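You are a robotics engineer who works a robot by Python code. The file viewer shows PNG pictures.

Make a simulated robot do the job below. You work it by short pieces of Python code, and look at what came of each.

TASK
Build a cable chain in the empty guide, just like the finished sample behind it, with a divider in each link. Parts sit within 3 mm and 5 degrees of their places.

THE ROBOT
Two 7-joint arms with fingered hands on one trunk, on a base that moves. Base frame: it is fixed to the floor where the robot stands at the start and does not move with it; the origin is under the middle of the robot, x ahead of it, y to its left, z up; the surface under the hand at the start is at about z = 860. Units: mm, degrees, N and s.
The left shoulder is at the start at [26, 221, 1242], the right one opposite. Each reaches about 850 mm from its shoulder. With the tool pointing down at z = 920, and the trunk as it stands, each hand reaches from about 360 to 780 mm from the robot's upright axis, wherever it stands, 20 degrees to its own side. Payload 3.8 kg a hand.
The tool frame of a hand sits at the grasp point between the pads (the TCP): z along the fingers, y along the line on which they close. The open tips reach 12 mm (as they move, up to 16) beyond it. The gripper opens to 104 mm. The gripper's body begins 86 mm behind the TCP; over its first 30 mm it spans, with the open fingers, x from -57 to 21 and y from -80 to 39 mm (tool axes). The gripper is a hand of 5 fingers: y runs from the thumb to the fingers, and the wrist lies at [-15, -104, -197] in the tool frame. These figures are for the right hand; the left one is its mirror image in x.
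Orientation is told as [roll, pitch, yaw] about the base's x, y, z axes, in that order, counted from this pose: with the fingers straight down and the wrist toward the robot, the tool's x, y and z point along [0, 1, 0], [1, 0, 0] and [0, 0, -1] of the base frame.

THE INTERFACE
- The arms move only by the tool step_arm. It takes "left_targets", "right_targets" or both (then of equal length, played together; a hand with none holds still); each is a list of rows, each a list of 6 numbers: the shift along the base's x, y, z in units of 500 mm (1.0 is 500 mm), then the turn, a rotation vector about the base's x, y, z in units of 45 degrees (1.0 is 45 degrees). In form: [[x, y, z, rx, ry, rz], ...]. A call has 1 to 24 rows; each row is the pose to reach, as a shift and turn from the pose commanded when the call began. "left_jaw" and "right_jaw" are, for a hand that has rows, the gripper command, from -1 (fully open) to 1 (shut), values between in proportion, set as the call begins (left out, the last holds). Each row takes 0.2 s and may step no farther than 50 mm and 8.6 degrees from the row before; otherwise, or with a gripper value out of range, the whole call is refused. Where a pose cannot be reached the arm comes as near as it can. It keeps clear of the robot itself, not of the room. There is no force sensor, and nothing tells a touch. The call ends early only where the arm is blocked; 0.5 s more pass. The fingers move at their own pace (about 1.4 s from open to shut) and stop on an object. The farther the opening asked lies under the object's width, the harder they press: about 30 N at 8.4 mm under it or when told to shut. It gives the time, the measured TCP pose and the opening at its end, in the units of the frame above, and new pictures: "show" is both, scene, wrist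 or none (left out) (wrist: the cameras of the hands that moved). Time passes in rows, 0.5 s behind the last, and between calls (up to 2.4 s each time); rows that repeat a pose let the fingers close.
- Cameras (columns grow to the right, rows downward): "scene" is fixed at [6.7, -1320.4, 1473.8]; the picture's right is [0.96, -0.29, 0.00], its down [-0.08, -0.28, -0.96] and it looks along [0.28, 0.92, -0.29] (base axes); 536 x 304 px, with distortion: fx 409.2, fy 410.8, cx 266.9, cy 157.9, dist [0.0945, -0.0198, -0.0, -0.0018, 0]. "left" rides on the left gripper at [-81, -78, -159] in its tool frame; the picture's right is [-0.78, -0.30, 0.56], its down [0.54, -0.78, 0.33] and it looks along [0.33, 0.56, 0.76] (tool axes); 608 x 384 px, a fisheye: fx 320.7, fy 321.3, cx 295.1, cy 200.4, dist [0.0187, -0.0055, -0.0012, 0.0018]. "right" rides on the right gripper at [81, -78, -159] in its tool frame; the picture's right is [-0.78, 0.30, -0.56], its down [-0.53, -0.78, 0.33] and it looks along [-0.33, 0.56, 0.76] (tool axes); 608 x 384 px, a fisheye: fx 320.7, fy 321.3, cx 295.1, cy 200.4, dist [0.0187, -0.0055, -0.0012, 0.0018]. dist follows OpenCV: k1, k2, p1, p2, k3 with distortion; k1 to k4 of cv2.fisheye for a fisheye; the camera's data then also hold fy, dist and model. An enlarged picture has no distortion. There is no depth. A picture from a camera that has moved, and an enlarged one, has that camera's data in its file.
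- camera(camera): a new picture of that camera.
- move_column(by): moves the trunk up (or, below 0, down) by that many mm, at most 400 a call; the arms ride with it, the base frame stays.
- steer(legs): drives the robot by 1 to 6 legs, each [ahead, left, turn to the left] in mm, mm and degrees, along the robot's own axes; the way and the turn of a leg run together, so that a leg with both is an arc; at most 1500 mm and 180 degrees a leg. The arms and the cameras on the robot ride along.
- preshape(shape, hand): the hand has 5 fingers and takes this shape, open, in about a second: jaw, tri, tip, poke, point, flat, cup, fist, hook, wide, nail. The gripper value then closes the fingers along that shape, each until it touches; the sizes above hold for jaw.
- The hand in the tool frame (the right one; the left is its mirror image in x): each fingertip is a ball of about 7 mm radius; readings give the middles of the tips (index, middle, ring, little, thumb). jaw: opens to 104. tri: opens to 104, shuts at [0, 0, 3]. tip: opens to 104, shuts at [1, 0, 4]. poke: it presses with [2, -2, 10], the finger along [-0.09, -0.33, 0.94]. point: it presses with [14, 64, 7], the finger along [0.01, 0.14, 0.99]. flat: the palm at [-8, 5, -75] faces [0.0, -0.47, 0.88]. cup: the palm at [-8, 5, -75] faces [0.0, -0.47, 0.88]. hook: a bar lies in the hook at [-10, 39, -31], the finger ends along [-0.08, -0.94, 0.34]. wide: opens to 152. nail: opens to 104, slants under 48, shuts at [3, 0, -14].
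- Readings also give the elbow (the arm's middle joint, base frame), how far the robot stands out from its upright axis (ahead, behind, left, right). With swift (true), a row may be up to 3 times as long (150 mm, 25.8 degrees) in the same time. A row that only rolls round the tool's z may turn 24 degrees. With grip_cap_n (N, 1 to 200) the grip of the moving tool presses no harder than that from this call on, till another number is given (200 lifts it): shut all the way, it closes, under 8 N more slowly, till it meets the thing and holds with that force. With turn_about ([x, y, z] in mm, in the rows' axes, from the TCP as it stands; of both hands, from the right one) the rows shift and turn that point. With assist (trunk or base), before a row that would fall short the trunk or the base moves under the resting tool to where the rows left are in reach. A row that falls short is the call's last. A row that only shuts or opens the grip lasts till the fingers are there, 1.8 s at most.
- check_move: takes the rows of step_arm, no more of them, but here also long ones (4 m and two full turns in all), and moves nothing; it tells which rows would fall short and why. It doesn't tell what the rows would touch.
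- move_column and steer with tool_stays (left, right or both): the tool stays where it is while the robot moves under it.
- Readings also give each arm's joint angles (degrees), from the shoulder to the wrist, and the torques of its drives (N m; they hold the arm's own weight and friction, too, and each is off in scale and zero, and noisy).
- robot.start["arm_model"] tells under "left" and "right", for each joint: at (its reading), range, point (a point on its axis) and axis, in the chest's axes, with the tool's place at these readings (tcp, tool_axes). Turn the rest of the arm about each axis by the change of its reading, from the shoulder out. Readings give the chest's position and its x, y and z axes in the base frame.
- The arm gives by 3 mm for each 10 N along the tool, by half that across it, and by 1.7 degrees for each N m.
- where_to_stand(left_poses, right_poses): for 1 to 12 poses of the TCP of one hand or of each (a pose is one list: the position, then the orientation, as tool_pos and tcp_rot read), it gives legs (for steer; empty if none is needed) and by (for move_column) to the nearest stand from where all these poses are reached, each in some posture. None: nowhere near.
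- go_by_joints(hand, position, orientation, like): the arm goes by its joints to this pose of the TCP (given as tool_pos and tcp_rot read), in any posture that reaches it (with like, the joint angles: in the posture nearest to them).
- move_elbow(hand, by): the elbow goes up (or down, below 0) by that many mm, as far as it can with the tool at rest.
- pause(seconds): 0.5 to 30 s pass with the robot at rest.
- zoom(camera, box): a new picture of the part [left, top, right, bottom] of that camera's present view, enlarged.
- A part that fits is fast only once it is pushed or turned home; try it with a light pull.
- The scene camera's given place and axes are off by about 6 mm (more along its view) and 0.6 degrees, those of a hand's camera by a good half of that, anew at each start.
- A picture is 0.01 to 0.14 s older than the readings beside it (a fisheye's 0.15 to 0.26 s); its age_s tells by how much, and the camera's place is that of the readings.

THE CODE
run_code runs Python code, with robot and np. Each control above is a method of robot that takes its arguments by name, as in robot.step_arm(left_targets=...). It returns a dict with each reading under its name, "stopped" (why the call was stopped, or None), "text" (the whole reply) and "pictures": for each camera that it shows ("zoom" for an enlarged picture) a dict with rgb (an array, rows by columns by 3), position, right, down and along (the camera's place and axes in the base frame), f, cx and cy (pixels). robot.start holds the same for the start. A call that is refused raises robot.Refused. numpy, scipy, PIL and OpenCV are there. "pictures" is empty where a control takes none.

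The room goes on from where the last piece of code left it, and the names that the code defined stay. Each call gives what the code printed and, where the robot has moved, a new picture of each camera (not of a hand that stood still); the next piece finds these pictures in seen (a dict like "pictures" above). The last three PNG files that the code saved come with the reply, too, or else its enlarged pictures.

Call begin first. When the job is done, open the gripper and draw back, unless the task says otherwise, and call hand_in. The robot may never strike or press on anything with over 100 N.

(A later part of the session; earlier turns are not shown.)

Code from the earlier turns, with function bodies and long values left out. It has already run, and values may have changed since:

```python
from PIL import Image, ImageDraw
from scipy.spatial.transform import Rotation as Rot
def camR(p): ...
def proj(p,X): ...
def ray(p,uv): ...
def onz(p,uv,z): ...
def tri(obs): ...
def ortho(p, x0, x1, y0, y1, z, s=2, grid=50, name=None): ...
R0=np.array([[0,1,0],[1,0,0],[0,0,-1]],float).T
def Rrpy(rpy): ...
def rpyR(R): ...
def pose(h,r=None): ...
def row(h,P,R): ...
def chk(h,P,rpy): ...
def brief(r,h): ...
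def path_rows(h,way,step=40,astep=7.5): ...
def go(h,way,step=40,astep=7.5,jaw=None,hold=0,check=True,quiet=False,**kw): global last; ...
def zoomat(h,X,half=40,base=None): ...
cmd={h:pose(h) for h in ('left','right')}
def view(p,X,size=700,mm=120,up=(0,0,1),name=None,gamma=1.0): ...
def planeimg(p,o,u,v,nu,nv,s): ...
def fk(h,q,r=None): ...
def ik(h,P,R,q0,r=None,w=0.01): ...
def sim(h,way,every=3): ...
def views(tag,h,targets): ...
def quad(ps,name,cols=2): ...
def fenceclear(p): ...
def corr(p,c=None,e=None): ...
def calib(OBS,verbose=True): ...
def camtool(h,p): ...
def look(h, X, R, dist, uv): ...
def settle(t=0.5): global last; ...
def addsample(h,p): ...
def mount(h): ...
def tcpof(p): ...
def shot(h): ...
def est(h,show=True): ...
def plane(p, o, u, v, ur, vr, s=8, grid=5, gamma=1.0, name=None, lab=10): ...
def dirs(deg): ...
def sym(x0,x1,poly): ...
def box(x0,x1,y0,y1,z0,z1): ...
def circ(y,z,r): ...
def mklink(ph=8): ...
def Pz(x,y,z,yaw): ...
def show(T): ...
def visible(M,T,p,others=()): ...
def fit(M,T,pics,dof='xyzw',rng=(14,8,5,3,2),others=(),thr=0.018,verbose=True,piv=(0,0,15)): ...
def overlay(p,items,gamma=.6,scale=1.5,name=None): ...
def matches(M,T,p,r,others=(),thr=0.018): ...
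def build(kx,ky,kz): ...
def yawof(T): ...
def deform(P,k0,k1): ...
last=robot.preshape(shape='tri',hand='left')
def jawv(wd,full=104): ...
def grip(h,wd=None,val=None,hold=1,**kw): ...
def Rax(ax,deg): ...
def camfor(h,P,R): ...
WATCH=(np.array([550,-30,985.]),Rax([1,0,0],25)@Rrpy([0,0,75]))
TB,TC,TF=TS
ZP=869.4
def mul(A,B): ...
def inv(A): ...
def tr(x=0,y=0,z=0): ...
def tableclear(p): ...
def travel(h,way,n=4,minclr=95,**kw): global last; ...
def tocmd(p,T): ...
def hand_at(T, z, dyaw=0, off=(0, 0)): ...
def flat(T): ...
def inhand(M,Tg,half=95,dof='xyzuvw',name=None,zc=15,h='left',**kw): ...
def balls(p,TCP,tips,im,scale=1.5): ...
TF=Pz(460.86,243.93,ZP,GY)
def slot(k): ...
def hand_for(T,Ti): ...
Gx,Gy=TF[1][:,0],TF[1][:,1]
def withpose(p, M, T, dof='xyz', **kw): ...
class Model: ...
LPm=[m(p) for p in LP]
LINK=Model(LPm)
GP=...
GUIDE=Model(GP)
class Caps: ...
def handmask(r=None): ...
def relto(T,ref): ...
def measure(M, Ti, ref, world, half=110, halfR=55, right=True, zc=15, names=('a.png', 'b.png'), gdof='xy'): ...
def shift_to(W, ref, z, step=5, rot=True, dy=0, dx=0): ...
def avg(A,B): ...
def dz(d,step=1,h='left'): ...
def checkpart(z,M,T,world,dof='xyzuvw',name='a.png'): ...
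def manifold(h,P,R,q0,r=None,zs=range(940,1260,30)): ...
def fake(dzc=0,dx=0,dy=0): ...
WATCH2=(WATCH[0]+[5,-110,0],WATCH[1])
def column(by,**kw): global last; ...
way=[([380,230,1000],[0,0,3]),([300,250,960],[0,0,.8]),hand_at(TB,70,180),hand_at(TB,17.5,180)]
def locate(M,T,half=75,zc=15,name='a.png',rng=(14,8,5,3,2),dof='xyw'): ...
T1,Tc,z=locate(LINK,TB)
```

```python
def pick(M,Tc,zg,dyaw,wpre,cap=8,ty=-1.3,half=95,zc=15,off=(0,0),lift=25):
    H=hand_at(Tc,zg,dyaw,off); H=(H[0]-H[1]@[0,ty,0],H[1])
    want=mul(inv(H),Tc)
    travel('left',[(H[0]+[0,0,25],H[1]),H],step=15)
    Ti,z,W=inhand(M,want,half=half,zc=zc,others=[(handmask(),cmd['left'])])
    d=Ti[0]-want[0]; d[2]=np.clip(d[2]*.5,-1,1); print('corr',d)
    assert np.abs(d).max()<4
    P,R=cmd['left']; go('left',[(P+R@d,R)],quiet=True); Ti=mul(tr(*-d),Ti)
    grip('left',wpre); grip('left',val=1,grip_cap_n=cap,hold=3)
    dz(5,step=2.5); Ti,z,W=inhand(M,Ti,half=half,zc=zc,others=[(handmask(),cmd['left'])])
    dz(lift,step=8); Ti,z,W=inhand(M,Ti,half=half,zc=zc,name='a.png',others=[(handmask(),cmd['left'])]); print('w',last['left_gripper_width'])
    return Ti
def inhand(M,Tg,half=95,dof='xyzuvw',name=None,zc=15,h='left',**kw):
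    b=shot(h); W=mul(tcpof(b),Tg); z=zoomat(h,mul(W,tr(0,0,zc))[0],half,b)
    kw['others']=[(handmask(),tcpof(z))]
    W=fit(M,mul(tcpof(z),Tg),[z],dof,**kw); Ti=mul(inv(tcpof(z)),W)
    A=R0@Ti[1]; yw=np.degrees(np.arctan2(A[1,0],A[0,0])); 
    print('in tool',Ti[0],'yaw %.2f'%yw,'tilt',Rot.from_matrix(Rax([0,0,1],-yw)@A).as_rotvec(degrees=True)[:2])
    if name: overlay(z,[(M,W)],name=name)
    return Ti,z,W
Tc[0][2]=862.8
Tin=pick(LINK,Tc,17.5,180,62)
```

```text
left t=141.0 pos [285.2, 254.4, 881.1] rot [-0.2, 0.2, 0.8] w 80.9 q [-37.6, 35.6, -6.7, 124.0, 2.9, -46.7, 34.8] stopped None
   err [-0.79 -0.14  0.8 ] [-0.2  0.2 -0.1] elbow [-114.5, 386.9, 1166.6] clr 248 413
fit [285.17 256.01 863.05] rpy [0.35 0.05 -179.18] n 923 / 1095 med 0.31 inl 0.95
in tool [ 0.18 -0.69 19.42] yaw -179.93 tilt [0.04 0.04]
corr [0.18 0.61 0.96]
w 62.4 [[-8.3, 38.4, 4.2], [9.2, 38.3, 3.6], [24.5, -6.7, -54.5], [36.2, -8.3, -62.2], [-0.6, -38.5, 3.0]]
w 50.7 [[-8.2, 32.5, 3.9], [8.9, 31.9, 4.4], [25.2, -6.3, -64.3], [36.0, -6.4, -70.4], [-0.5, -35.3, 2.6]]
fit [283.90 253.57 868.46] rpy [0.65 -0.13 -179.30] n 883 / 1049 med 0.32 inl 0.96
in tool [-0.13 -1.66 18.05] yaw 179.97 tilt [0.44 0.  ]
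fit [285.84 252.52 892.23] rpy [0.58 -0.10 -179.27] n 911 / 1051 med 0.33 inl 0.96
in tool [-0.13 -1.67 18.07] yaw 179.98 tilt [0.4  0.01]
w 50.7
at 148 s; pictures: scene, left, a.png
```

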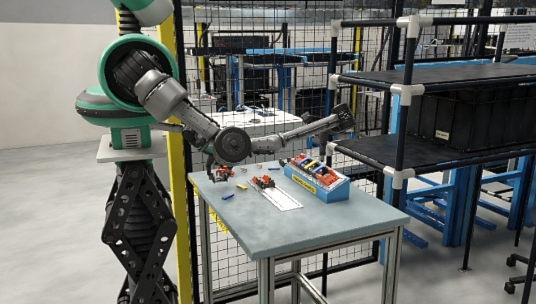

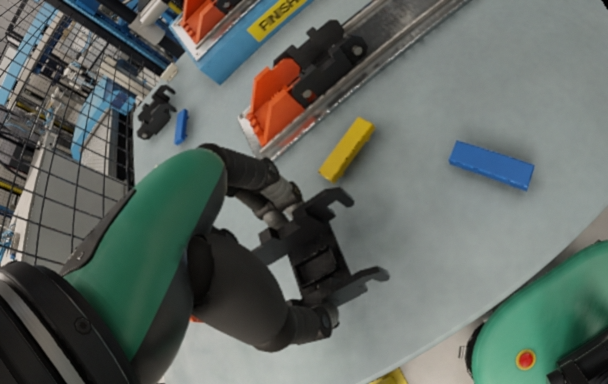

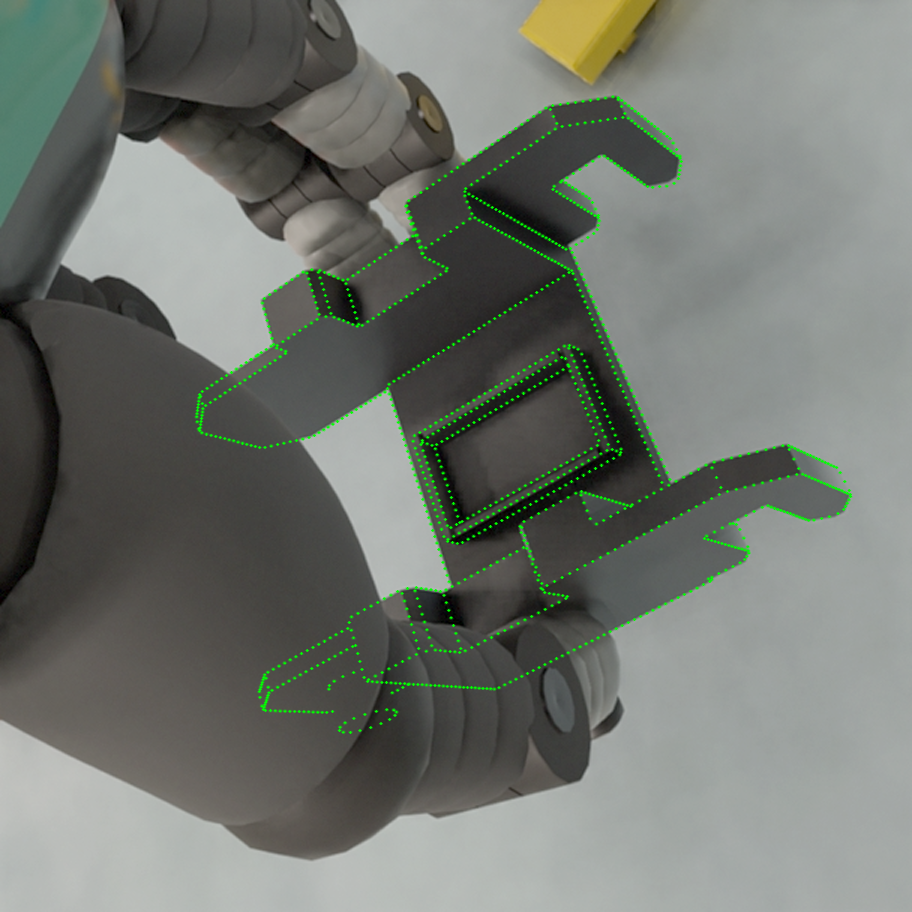

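```python
P,R=cmd['left']
travel('left',[(P+[0,0,40],R),([380,190,955],[0,0,-20]),([440,140,955],[0,0,-70])],step=22,astep=6,n=5)
Tin,z,W=inhand(LINK,Tin,verbose=False)
manifold('left',*cmd['left'],last['left_joint angles'],fake(-130,15),range(980,1160,40))
```

```text
left t=154.0 pos [439.0, 139.9, 956.2] rot [0.0, -0.3, -69.9] w 50.1 q [22.7, 39.1, -36.1, 94.6, 69.8, -63.5, -45.4] stopped None
   err [-1.  -0.1  1.2] [-0.28 -0.1   0.1 ] elbow [124.2, 389.5, 1165.1] clr 130 280
in tool [-0.05 -1.76 18.13] yaw 179.73 tilt [0.49 0.02]
   ze 980 q [  18.   11.   -3.  110.   47. -105.  -47.] elb [139. 274. 980.] clr 246 111
   ze 1020 q [ 22.  32. -17. 110.  64. -89. -36.] elb [ 143.  367. 1020.] clr 153 137
   ze 1060 q [ 28.  43. -28. 110.  73. -78. -32.] elb [ 150.  411. 1060.] clr 109 171
   ze 1100 q [ 36.  52. -41. 110.  80. -69. -30.] elb [ 158.  438. 1100.] clr 82 208
   ze 1140 q [ 48.  58. -56. 110.  86. -61. -29.] elb [ 167.  455. 1140.] clr 65 246
at 154 s; pictures: scene, left, 458_zoom.png
```

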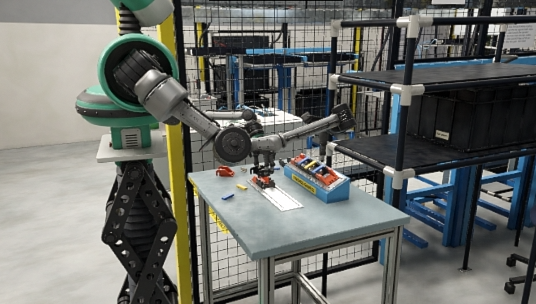

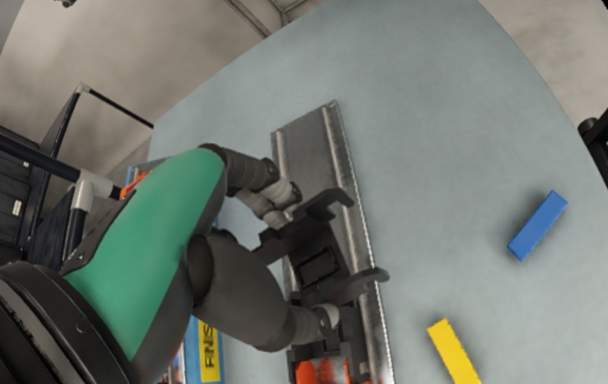

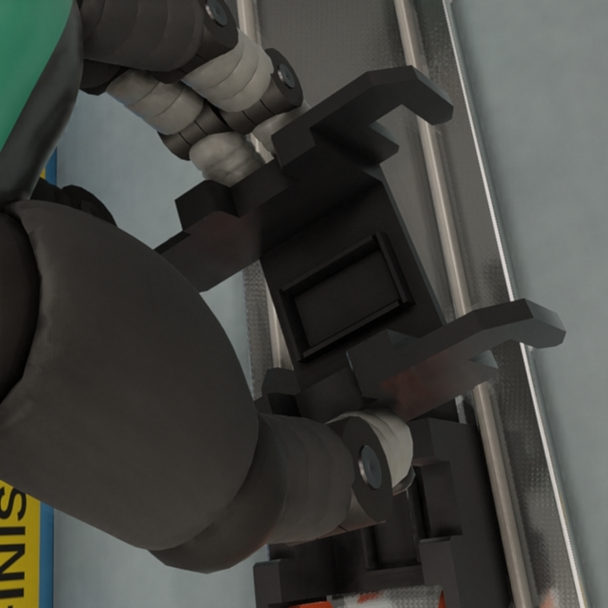

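```python
travel('left',[([455,125,955],[0,0,-130])],step=22,astep=6,n=5)
def column(by,stays=None):
    global last
    before={h:pose(h) for h in cmd}
    r=robot.move_column(by=by,**({'tool_stays':stays} if stays else {})); last=r; print('column',r['stopped']); settle()
    for h in cmd:
        d=pose(h)[0]-before[h][0]; print(h,'moved',d,last[h+'_elbow'],last[h+'_tcp_rot'],'clr %.0f %.0f'%(fenceclear(last[h+'_elbow']),tableclear(last[h+'_elbow'])))
    print(last['chest position'],last['chest axes'][0],last['trunk travel left (down, up)'])
    for h in cmd:
        a=pose(h); b_=tcpof(shot(h)); cmd[h]=avg(a,b_)
column(-65,'left'); column(-65,'left')
Tin,z,W=inhand(LINK,Tin,verbose=False)
```

```text
left t=157.3 pos [455.2, 125.2, 954.8] rot [0.0, 0.0, -130.1] w 50.1 q [47.0, 21.7, -48.8, 58.8, 81.6, -95.9, -105.6] stopped None
   err [ 0.2  0.2 -0.2] [ 0.   0.  -0.1] elbow [225.3, 310.0, 1198.8] clr 216 304
column None
left moved [-1.2  0.  -0.2] [232.5, 329.9, 1145.9] [0.0, 0.0, -130.1] clr 199 251
right moved [  0.3   0.9 -64.8] [220.6, -308.3, 1119.3] [6.9, -24.1, 73.6] clr 830 232
[-25.6, 0.1, 1311.6] [0.9999, 0.0, -0.0162] [-380.0, 77.0]
column None
left moved [ 1.2 -0.9  0.3] [244.4, 341.4, 1088.7] [0.0, 0.0, -130.1] clr 192 194
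right moved [ -2.   -1.2 -64.8] [224.6, -312.7, 1046.3] [6.8, -24.1, 73.5] clr 834 161
[-14.8, -0.1, 1243.9] [0.9985, 0.0, -0.0548] [-315.0, 142.0]
in tool [ 0.06 -1.68 18.21] yaw 179.73 tilt [0.46 0.12]
at 162 s; pictures: scene, right, left, 474_zoom.png
```

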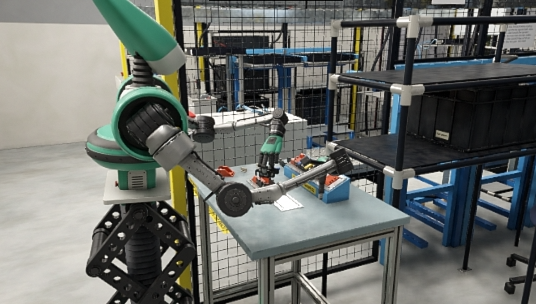

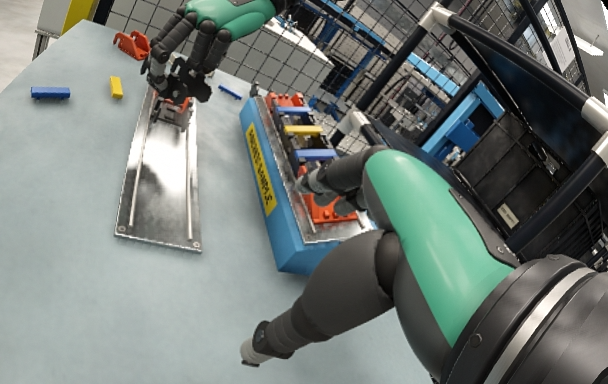

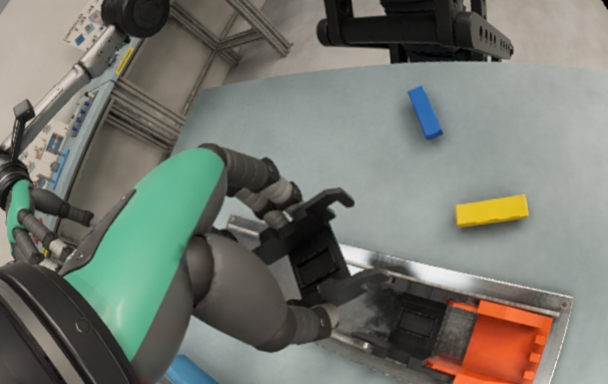

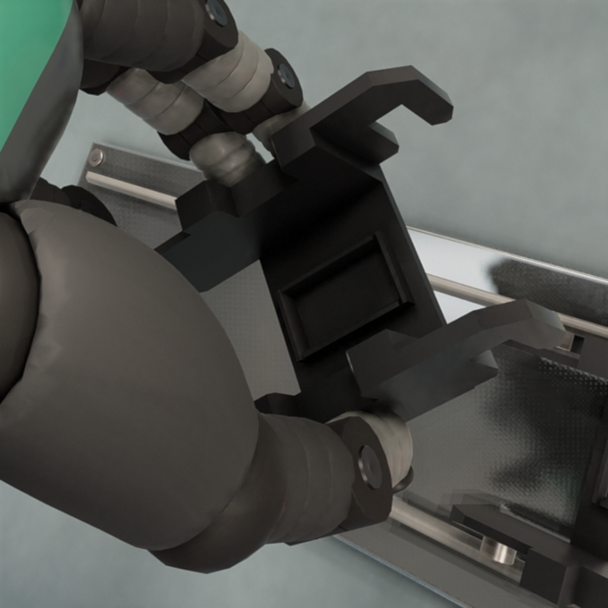

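```python
def shifted(prs,dy,dz_=0):
    out=[]
    for pr in prs:
        ax=pr[3] if len(pr)>3 else 'x'
        if ax=='x': out.append((pr[0],pr[1],[(y+dy,z+dz_) for y,z in pr[2]]))
        elif ax=='y': out.append((pr[0]+dy,pr[1]+dy,[(x,z+dz_) for x,z in pr[2]],'y'))
        else: out.append((pr[0]+dz_,pr[1]+dz_,[(x,y+dy) for x,y in pr[2]],'z'))
    return out
def chain(n): return Model(GP+sum([shifted(LPm,-60*k-.2,-.2) for k in range(1,n+1)],[]))
CH1=chain(1)
H=hand_for(mul(slot(2),tr(0,0,38)),Tin)
travel('left',[(H[0]+[0,0,15],H[1]),H],step=15,astep=5,n=5)
Tin,WL,WR=measure(LINK,Tin,slot(2),[(CH1,TF)],half=140)
```

```text
left t=165.2 pos [472.9, 124.4, 925.2] rot [0.4, 0.1, -172.8] w 50.1 q [78.2, 20.8, -84.3, 57.8, 104.5, -108.8, -133.0] stopped None
   err [-0.57 -0.38 -0.41] [0.06 0.03 0.06] elbow [299.9, 297.8, 1168.6] clr 255 274
in tool [ 0.09 -1.45 18.47] yaw 179.90 tilt [0.54 0.26]
fit [460.75 242.99 869.40] rpy [0.00 0.00 6.86] n 1657 / 1830 med 0.53 inl 0.83
LEFT  cam: off [-0.67  1.26 38.51] [0.11 0.16 0.33]
fit [460.34 243.93 868.35] rpy [0.00 0.00 6.86] n 1321 / 1506 med 0.70 inl 0.89
fit [474.03 125.86 907.61] rpy [-0.30 -0.00 7.08] n 1040 / 1161 med 0.43 inl 0.92
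RIGHT cam: off [-0.51  1.14 39.25] [-0.3  -0.    0.22]
CMD      : off [-0.23 -0.03 37.74] [0.08 0.14 0.18]
at 165 s; pictures: scene, left, a.png, b.png
```

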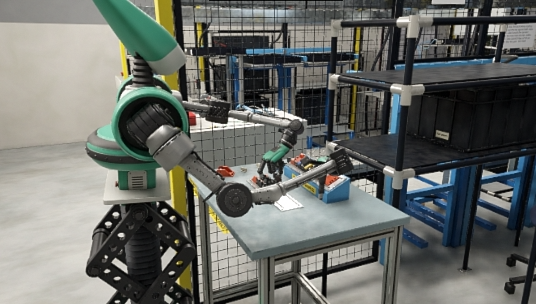

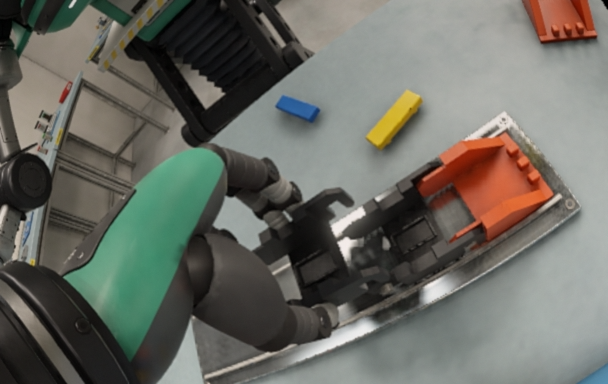

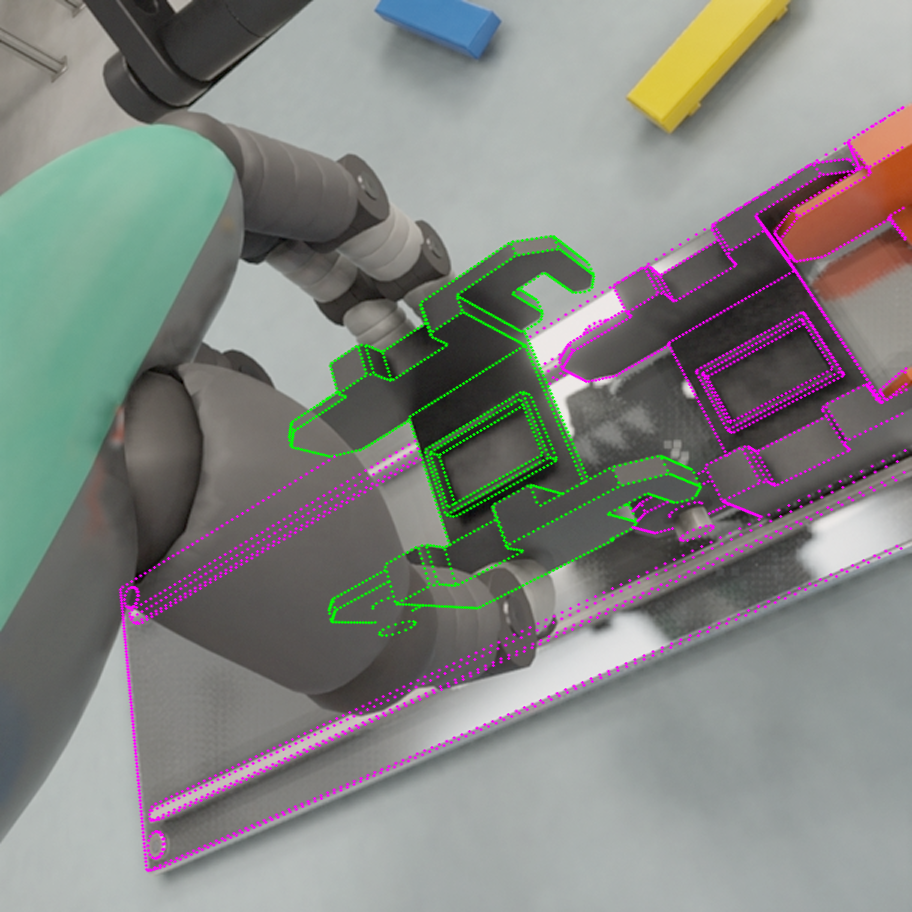

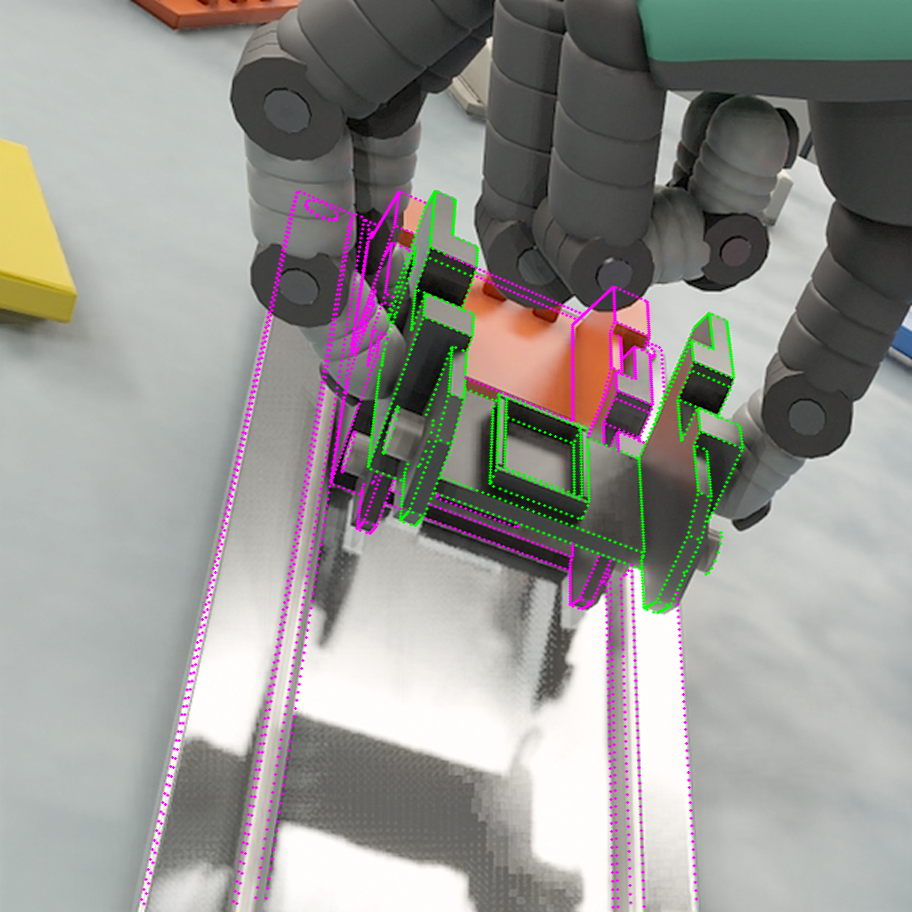

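```python
def staged(M,ref,world,zs,WL,WR,half=130,dy=-.3,tol=2.0,**kw):
    global Tin
    for zt in zs:
        W=avg(WL,WR); o=relto(W,ref)[0]
        W=shift_to(W,ref,o[2]-1.5,dy=dy,rot=o[2]>25)
        dz(zt-(o[2]-1.5),step=3)
        Tin,WL,WR=measure(M,Tin,ref,world,half=half,**kw)
        o,r_=relto(avg(WL,WR),ref)
        if np.abs(o[:2]).max()>tol or np.abs(r_).max()>4 or abs(o[2]-zt)>2.5: print('HALT'); break
    return WL,WR
WL,WR=staged(LINK,slot(2),[(CH1,TF)],[30,20,9],WL,WR,dy=-.5)
```

```text
w 50.1 elbow [302.7, 295.0, 1171.0]
in tool [ 0.07 -1.49 18.4 ] yaw 179.92 tilt [0.5  0.26]
fit [461.02 242.82 869.40] rpy [0.00 0.00 6.86] n 1434 / 1656 med 0.75 inl 0.88
LEFT  cam: off [-0.78 -0.83 27.74] [ 0.09  0.15 -0.12]
fit [460.34 243.93 868.43] rpy [0.00 0.00 6.86] n 1254 / 1535 med 0.64 inl 0.90
fit [474.50 123.77 897.77] rpy [-0.31 0.12 6.60] n 1022 / 1168 med 0.46 inl 0.91
RIGHT cam: off [-0.3  -0.99 29.34] [-0.31  0.12 -0.26]
CMD      : off [ 0.4  -1.71 28.93] [ 0.13  0.06 -0.08]
w 50.1 elbow [301.0, 290.1, 1168.0]
in tool [ 0.04 -1.51 18.41] yaw 179.91 tilt [0.48 0.22]
fit [461.48 244.49 869.40] rpy [0.00 0.00 6.86] n 1476 / 1653 med 0.59 inl 0.81
LEFT  cam: off [-0.1  -0.41 21.09] [ 0.13  0.08 -0.26]
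fit [460.33 243.93 868.33] rpy [0.00 0.00 6.86] n 1252 / 1622 med 0.73 inl 0.88
fit [474.63 124.29 889.93] rpy [-0.20 0.13 6.58] n 1035 / 1172 med 0.44 inl 0.92
RIGHT cam: off [-0.09 -0.5  21.6 ] [-0.2   0.13 -0.28]
CMD      : off [ 0.96 -1.27 20.38] [ 0.22 -0.12  0.1 ]
w 50.1 elbow [300.2, 290.7, 1161.0]
in tool [-0.16 -1.56 18.39] yaw 179.86 tilt [1.18 0.11]
fit [461.61 243.93 869.40] rpy [0.00 0.00 6.86] n 1403 / 1629 med 0.51 inl 0.88
LEFT  cam: off [-0.83 -0.53  8.79] [ 0.79  0.04 -0.3 ]
fit [460.50 243.93 868.26] rpy [0.00 0.00 6.86] n 1260 / 1717 med 0.78 inl 0.83
fit [474.27 124.04 877.74] rpy [0.29 0.07 6.63] n 978 / 1166 med 0.42 inl 0.92
RIGHT cam: off [-0.65 -0.68  9.48] [ 0.29  0.07 -0.23]
CMD      : off [ 1.11 -1.12  8.05] [ 0.93 -0.22  0.05]
at 173 s; pictures: scene, left, a.png, b.png
```

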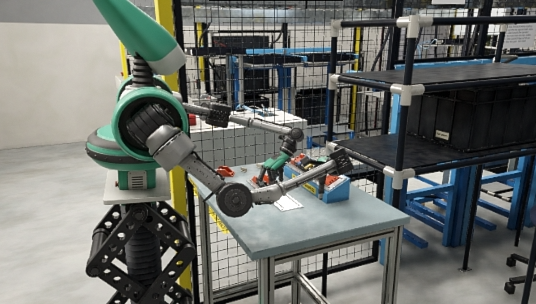

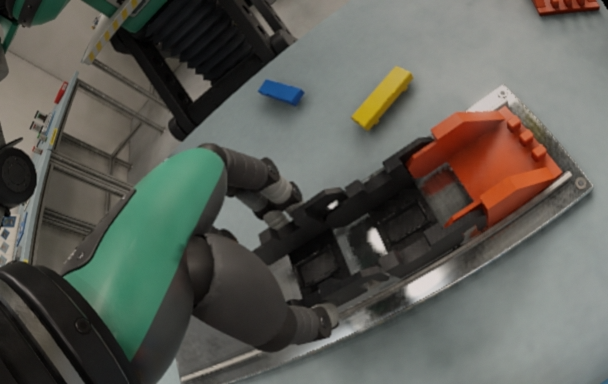

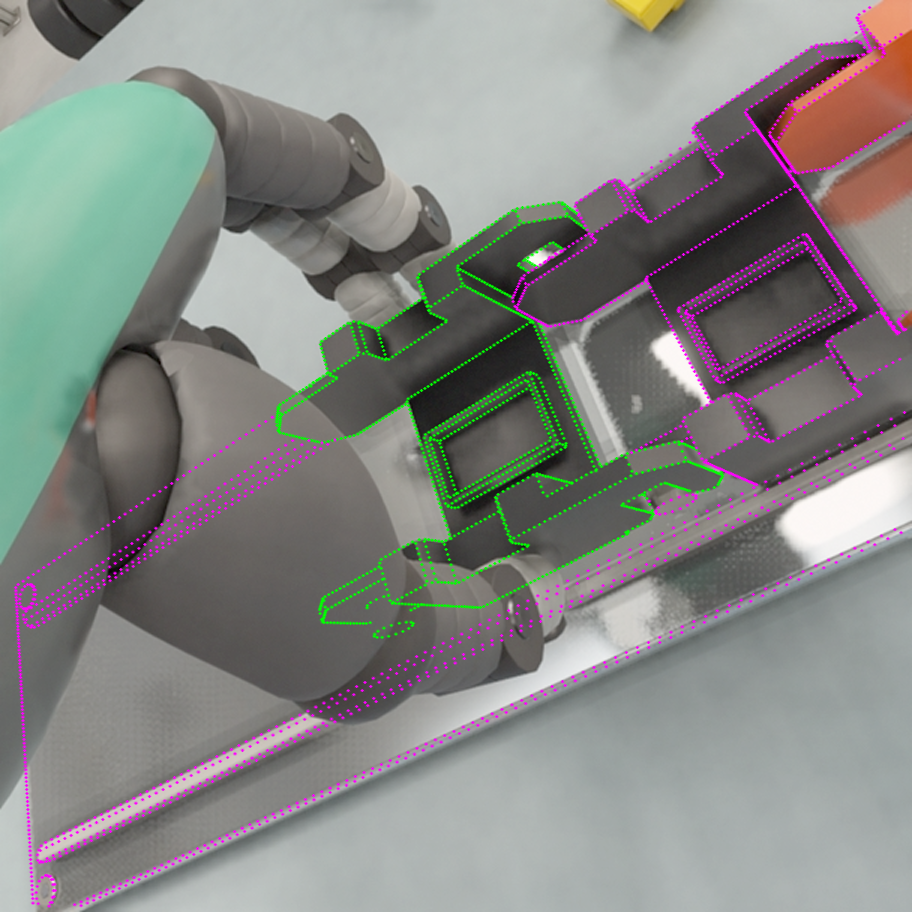

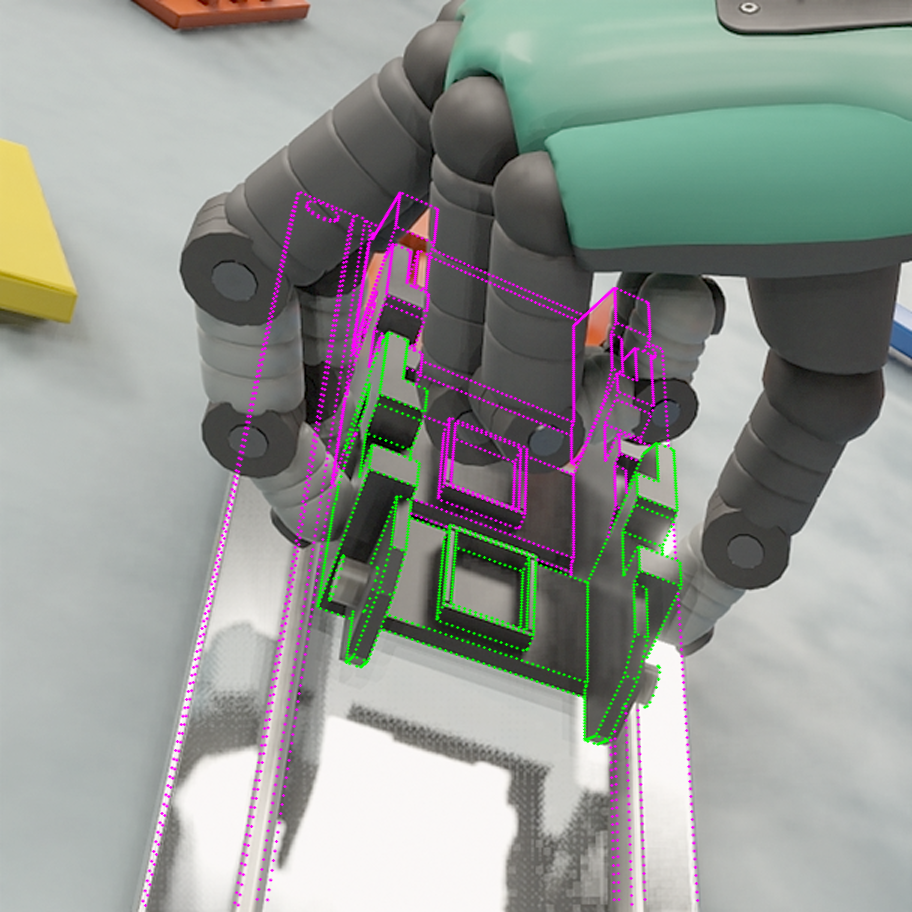

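```python
W=shift_to(avg(WL,WR),slot(2),7,dy=-.4,rot=False)
dz(-7,step=2); t0=np.array(last['left_joint torques'])
Tin,WL,WR=measure(LINK,Tin,slot(2),[(CH1,TF)],half=130)
dz(-4.5); print(np.array(last['left_joint torques'])-t0)
Tin,WL,WR=measure(LINK,Tin,slot(2),[(CH1,TF)],half=130)
```

```text
w 50.1 elbow [301.1, 285.0, 1157.0]
in tool [-0.03 -1.44 18.34] yaw 179.97 tilt [0.65 0.22]
fit [461.75 244.05 869.40] rpy [0.00 0.00 6.86] n 1410 / 1571 med 0.44 inl 0.89
LEFT  cam: off [ 0.05 -0.64 -1.27] [ 0.32  0.21 -0.11]
fit [460.83 243.93 868.16] rpy [0.00 0.00 6.86] n 1115 / 1610 med 0.82 inl 0.82
fit [475.67 123.96 868.43] rpy [-0.47 0.16 6.71] n 976 / 1150 med 0.38 inl 0.93
RIGHT cam: off [ 0.41 -0.88  0.28] [-0.47  0.16 -0.15]
CMD      : off [ 1.72 -1.04 -1.03] [ 0.4  -0.12  0.15]
[-3.28 -0.02 -1.53 -0.13 -0.25  0.35  0.  ]
in tool [ 0.03 -1.66 17.54] yaw 179.94 tilt [0.69 0.38]
fit [460.78 243.98 869.40] rpy [0.00 0.00 6.86] n 1374 / 1563 med 0.44 inl 0.92
LEFT  cam: off [ 0.43 -0.56 -0.41] [ 0.3   0.14 -0.13]
fit [460.81 243.93 868.13] rpy [0.00 0.00 6.86] n 1076 / 1611 med 0.77 inl 0.83
fit [475.64 124.09 868.37] rpy [-0.47 0.08 6.67] n 990 / 1150 med 0.36 inl 0.94
RIGHT cam: off [ 0.41 -0.75  0.24] [-0.47  0.08 -0.19]
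CMD      : off [ 1.94 -1.1  -4.74] [0.43 0.05 0.12]
at 177 s; pictures: scene, left, a.png, b.png
```

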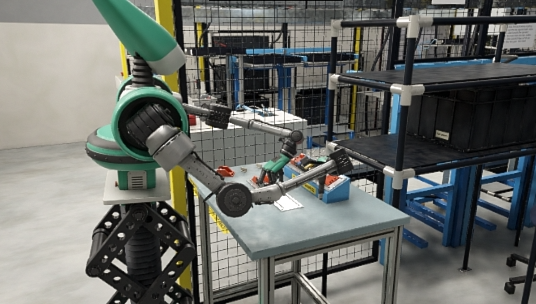

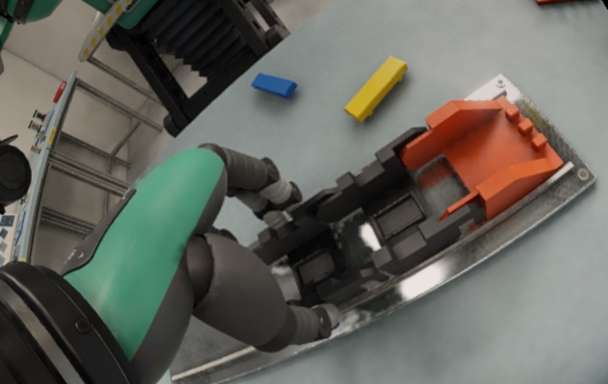

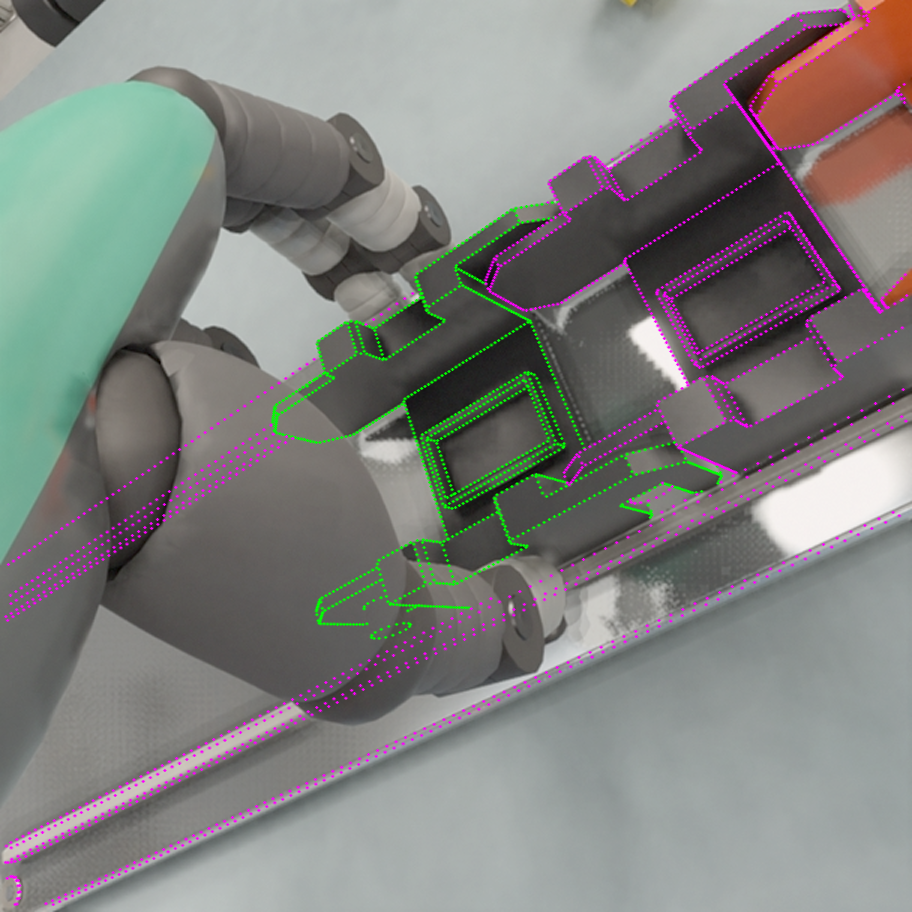

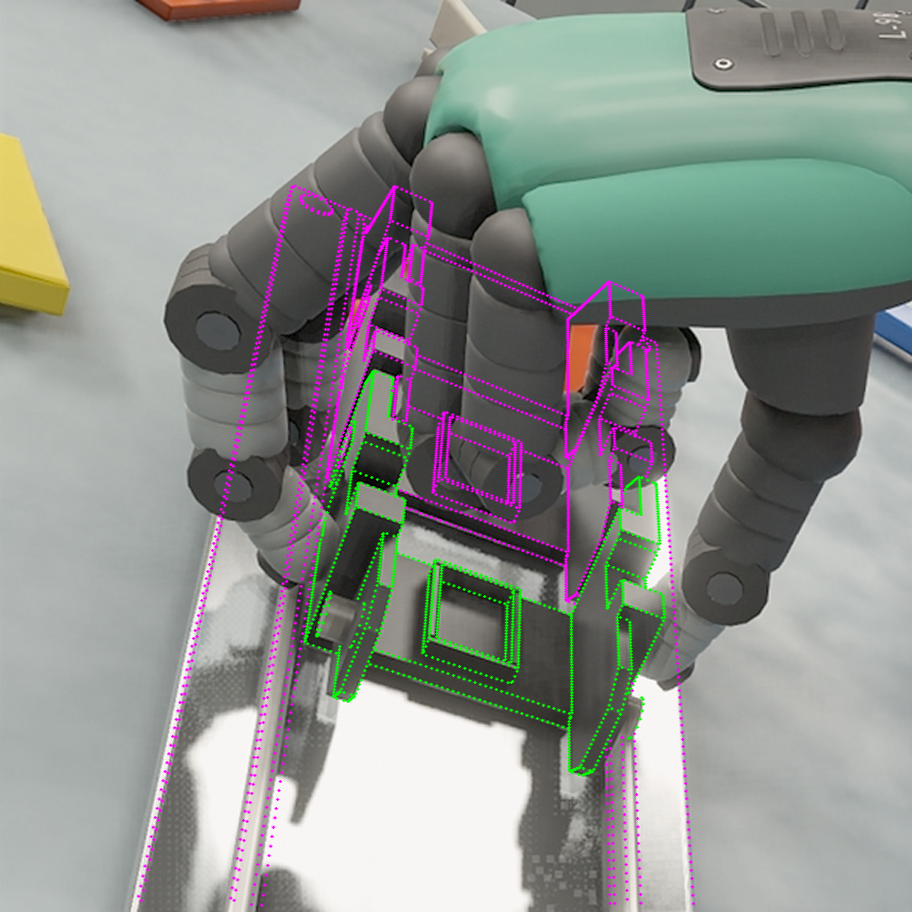

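```python
def pulltest(M,k,up=10):
    global Tin
    dz(up,step=1.5)
    Tin,z,W=inhand(M,Tin,half=140); hm=(handmask(),tcpof(z))
    Tg=fit(GUIDE,TF,[z],'xy',others=[(M,W),hm,(LINK,slot(k-1))]); D=mul(TF,inv(Tg))
    Wp=fit(LINK,mul(inv(D),mul(slot(k-1),tr(0,0,1.5))),[z],'yzuv',others=[(M,W),hm,(GUIDE,Tg)],rng=(20,14,8,5,3,2))
    a=mul(D,W); b_=mul(D,Wp); print('held',*relto(a,slot(k))); print('prev',*relto(b_,slot(k-1)))
    print('slot z %.2f  pin z %.2f'%(mul(a,tr(0,30,15))[0][2]-ZP-15,mul(b_,tr(0,-30,15))[0][2]-ZP-15))
    overlay(z,[(M,W),(LINK,Wp)],name='a.png')
    zr=zoomat('right',slot(k-.5)[0]+[0,0,20],55); Image.fromarray(overlay(zr,[])).save('b.png')
pulltest(LINK,2)
```

```text
fit [477.41 125.77 874.81] rpy [0.17 0.01 6.89] n 829 / 1051 med 0.30 inl 0.97
in tool [ 0.23 -1.53 18.29] yaw -179.99 tilt [0.13 0.26]
fit [461.54 244.56 869.40] rpy [0.00 0.00 6.86] n 682 / 747 med 0.72 inl 0.90
fit [468.37 185.04 868.49] rpy [0.34 1.23 6.87] n 807 / 980 med 0.54 inl 0.88
held [1.57 0.16 5.41] [0.17 0.01 0.03]
prev [-0.32  0.08 -0.91] [0.34 1.23 0.  ]
slot z 5.50  pin z -1.09
at 179 s; pictures: scene, left, a.png, b.png
```

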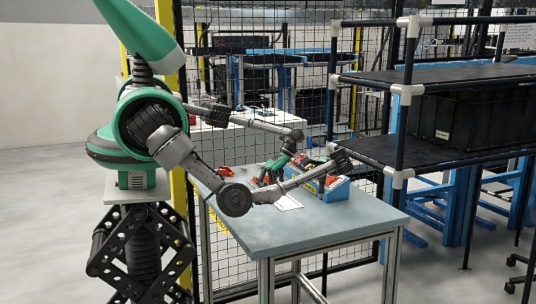

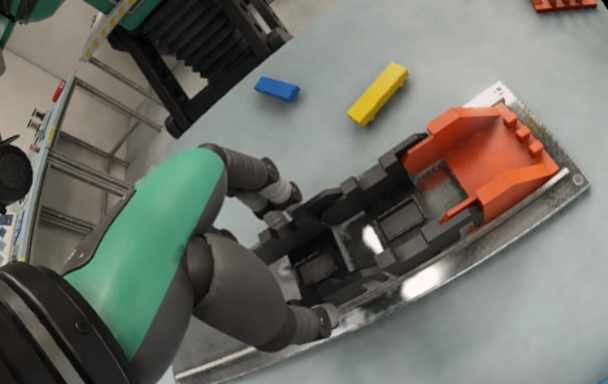

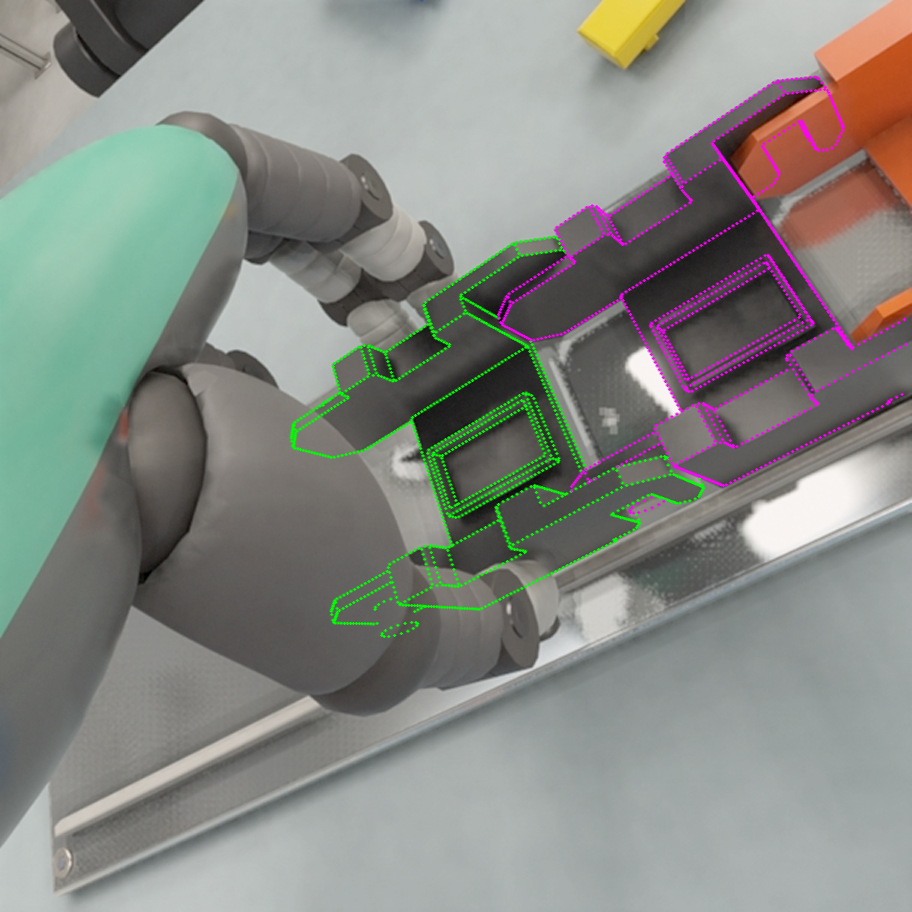

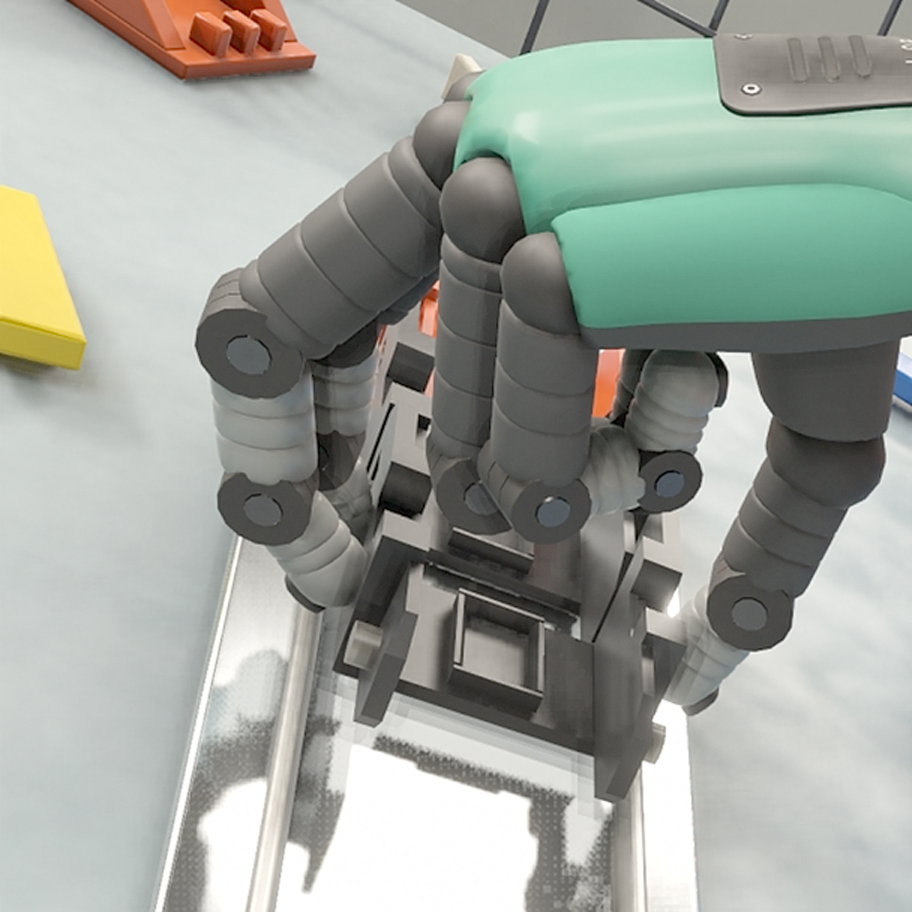

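```python
go('left',[(cmd['left'][0]-Gx*1.5,cmd['left'][1])],quiet=True)
dz(-7,step=2)
Tin,WL,WR=measure(LINK,Tin,slot(2),[(CH1,TF)],half=130)
grip('left',72,grip_cap_n=200)
dz(50,step=15)
last=robot.preshape(shape='tip',hand='left'); print(last['left_fingertips'])
for wd in (60,35): grip('left',wd)
zr=zoomat('right',cmd['left'][0]+[0,0,15],55); Image.fromarray(overlay(zr,[])).save('b.png')
b=shot('left'); z=zoomat('left',slot(1.6)[0]+[0,0,15],110,b)
K2=checkpart(z,LINK,slot(2),[(CH1,TF)])
```

```text
in tool [-0.04 -1.59 17.69] yaw 179.65 tilt [0.22 0.3 ]
fit [460.40 244.25 869.40] rpy [0.00 0.00 6.86] n 1376 / 1590 med 0.58 inl 0.88
LEFT  cam: off [-0.69 -0.15  0.2 ] [ 0.32  0.03 -0.53]
fit [460.55 243.93 868.39] rpy [0.00 0.00 6.86] n 1070 / 1675 med 0.77 inl 0.81
fit [474.28 124.33 868.43] rpy [-0.56 0.07 6.35] n 962 / 1137 med 0.42 inl 0.92
RIGHT cam: off [-0.65 -0.39  0.04] [-0.56  0.07 -0.51]
CMD      : off [ 0.37 -1.03 -1.89] [-0.04 -0.04 -0.16]
w 74.0 [[-8.2, 43.1, 4.1], [8.1, 43.3, 4.5], [24.6, -7.1, -55.6], [36.5, -8.5, -62.1], [-0.1, -44.6, 2.6]]
[[-0.5, 59.3, 2.0], [8.9, -3.3, -43.2], [24.6, -7.1, -55.6], [36.5, -8.5, -62.1], [-0.3, -59.5, 1.3]]
w 59.4 [[-0.5, 37.2, 4.1], [8.9, -3.7, -46.0], [25.4, -7.6, -55.2], [35.8, -7.8, -62.4], [-0.1, -38.2, 3.1]]
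w 36.4 [[0.0, 25.6, 3.8], [8.9, -3.7, -46.0], [25.4, -7.6, -55.2], [35.8, -7.8, -62.4], [0.3, -25.3, 2.8]]
fit [460.96 244.68 868.84] rpy [0.00 0.00 6.86] n 1861 / 2074 med 0.55 inl 0.89
fit [474.44 125.45 868.52] rpy [0.42 0.13 6.33] n 975 / 1080 med 0.34 inl 0.92
off [-0.86  0.01 -0.32] [ 0.42  0.13 -0.53]
at 190 s; pictures: scene, left, b.png, a.png
```

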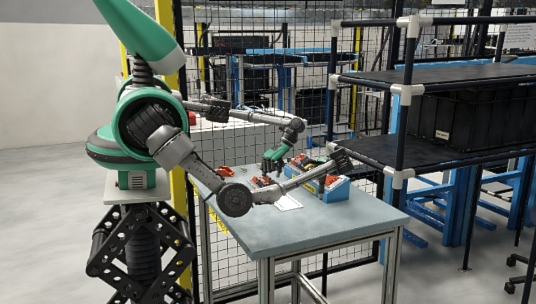

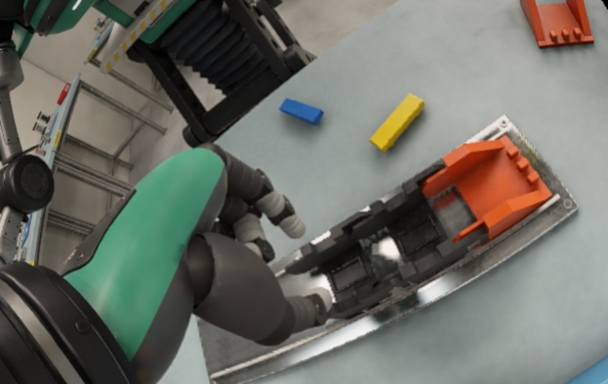

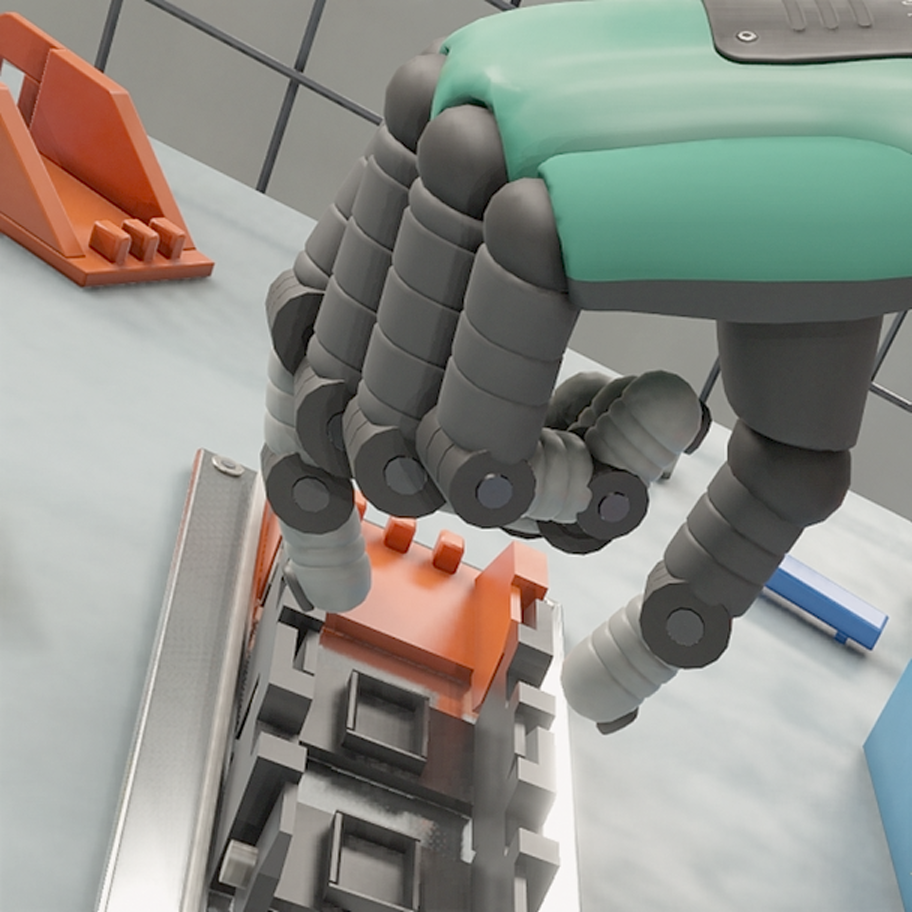

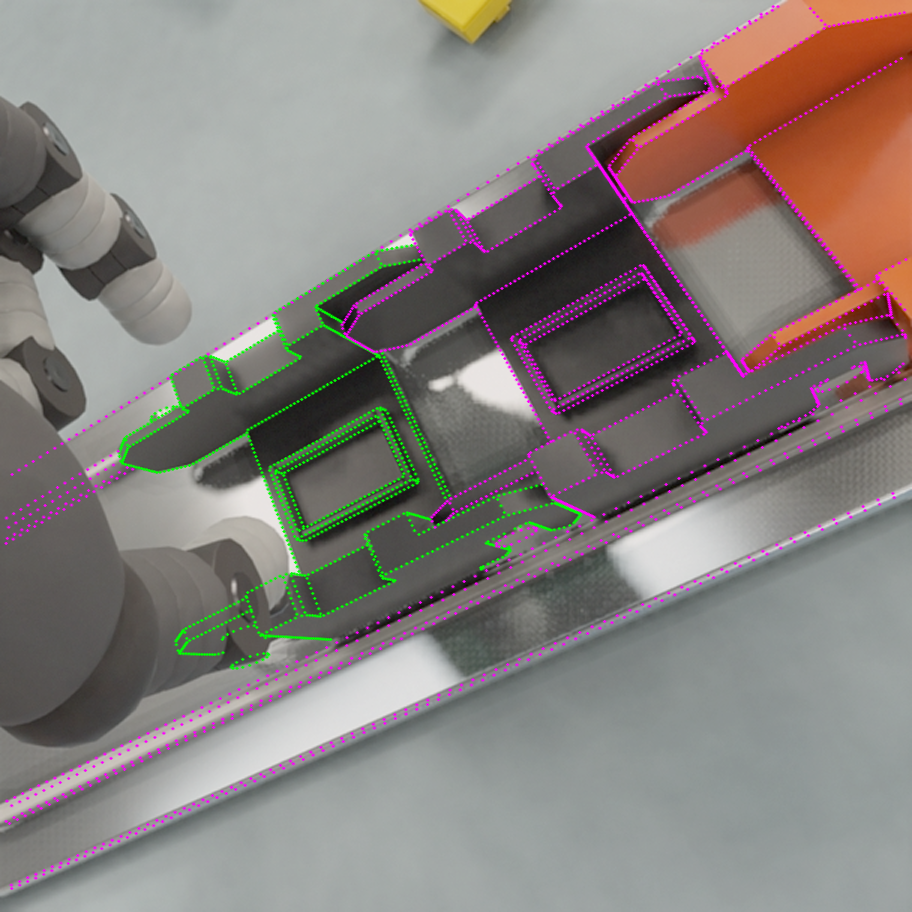

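```python
def force(t0,h='left'):
    P,R,J,A=fk(h,last[h+'_joint angles']); Jv=np.cross(A,(P-J)/1000.)
    dt=np.array(last[h+'_joint torques'])-t0
    w_=np.array([1,1,1,1,3,3,3.]); return -np.linalg.lstsq(Jv*w_[:,None],dt*w_,rcond=None)[0]
def press(depths,t0=None):
    if t0 is None: t0=np.array(last['left_joint torques'])
    tot=0
    for d in depths:
        dz(-d,step=1.5); tot+=d; F=force(t0); t=last['left_fingertips']
        print('down %.1f'%tot,'F',F.round(1),'z',last['left_tool_pos'][2],t[0],t[4])
        if np.linalg.norm(F)>40: break
    return tot
off=cmd['left'][0]-hand_for(K2,Tin)[0]; print(off)
H=hand_at(slot(2),43,180,(-.3,13.5)); H=(H[0]+Gx*1.0-Gy*0.8,H[1])
go('left',[(H[0]+[0,0,10],H[1]),H],step=5); settle()
zr=zoomat('right',cmd['left'][0]+[0,0,0],45); Image.fromarray(overlay(zr,[])).save('b.png')
b=shot('left'); z=zoomat('left',cmd['left'][0]+[0,0,-10],90,b); Image.fromarray(overlay(z,[])).save('a.png')
```

```text
[ 1.27 -0.76 48.43]
left t=192.1 pos [472.6, 137.9, 911.3] rot [-0.2, 0.4, -173.1] w 36.4 q [76.8, 21.5, -84.2, 57.2, 102.6, -108.6, -135.0] stopped None
   err [-1.77  0.42 -1.1 ] [ 0.25 -0.37  0.04]
at 193 s; pictures: scene, left, b.png, a.png
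```

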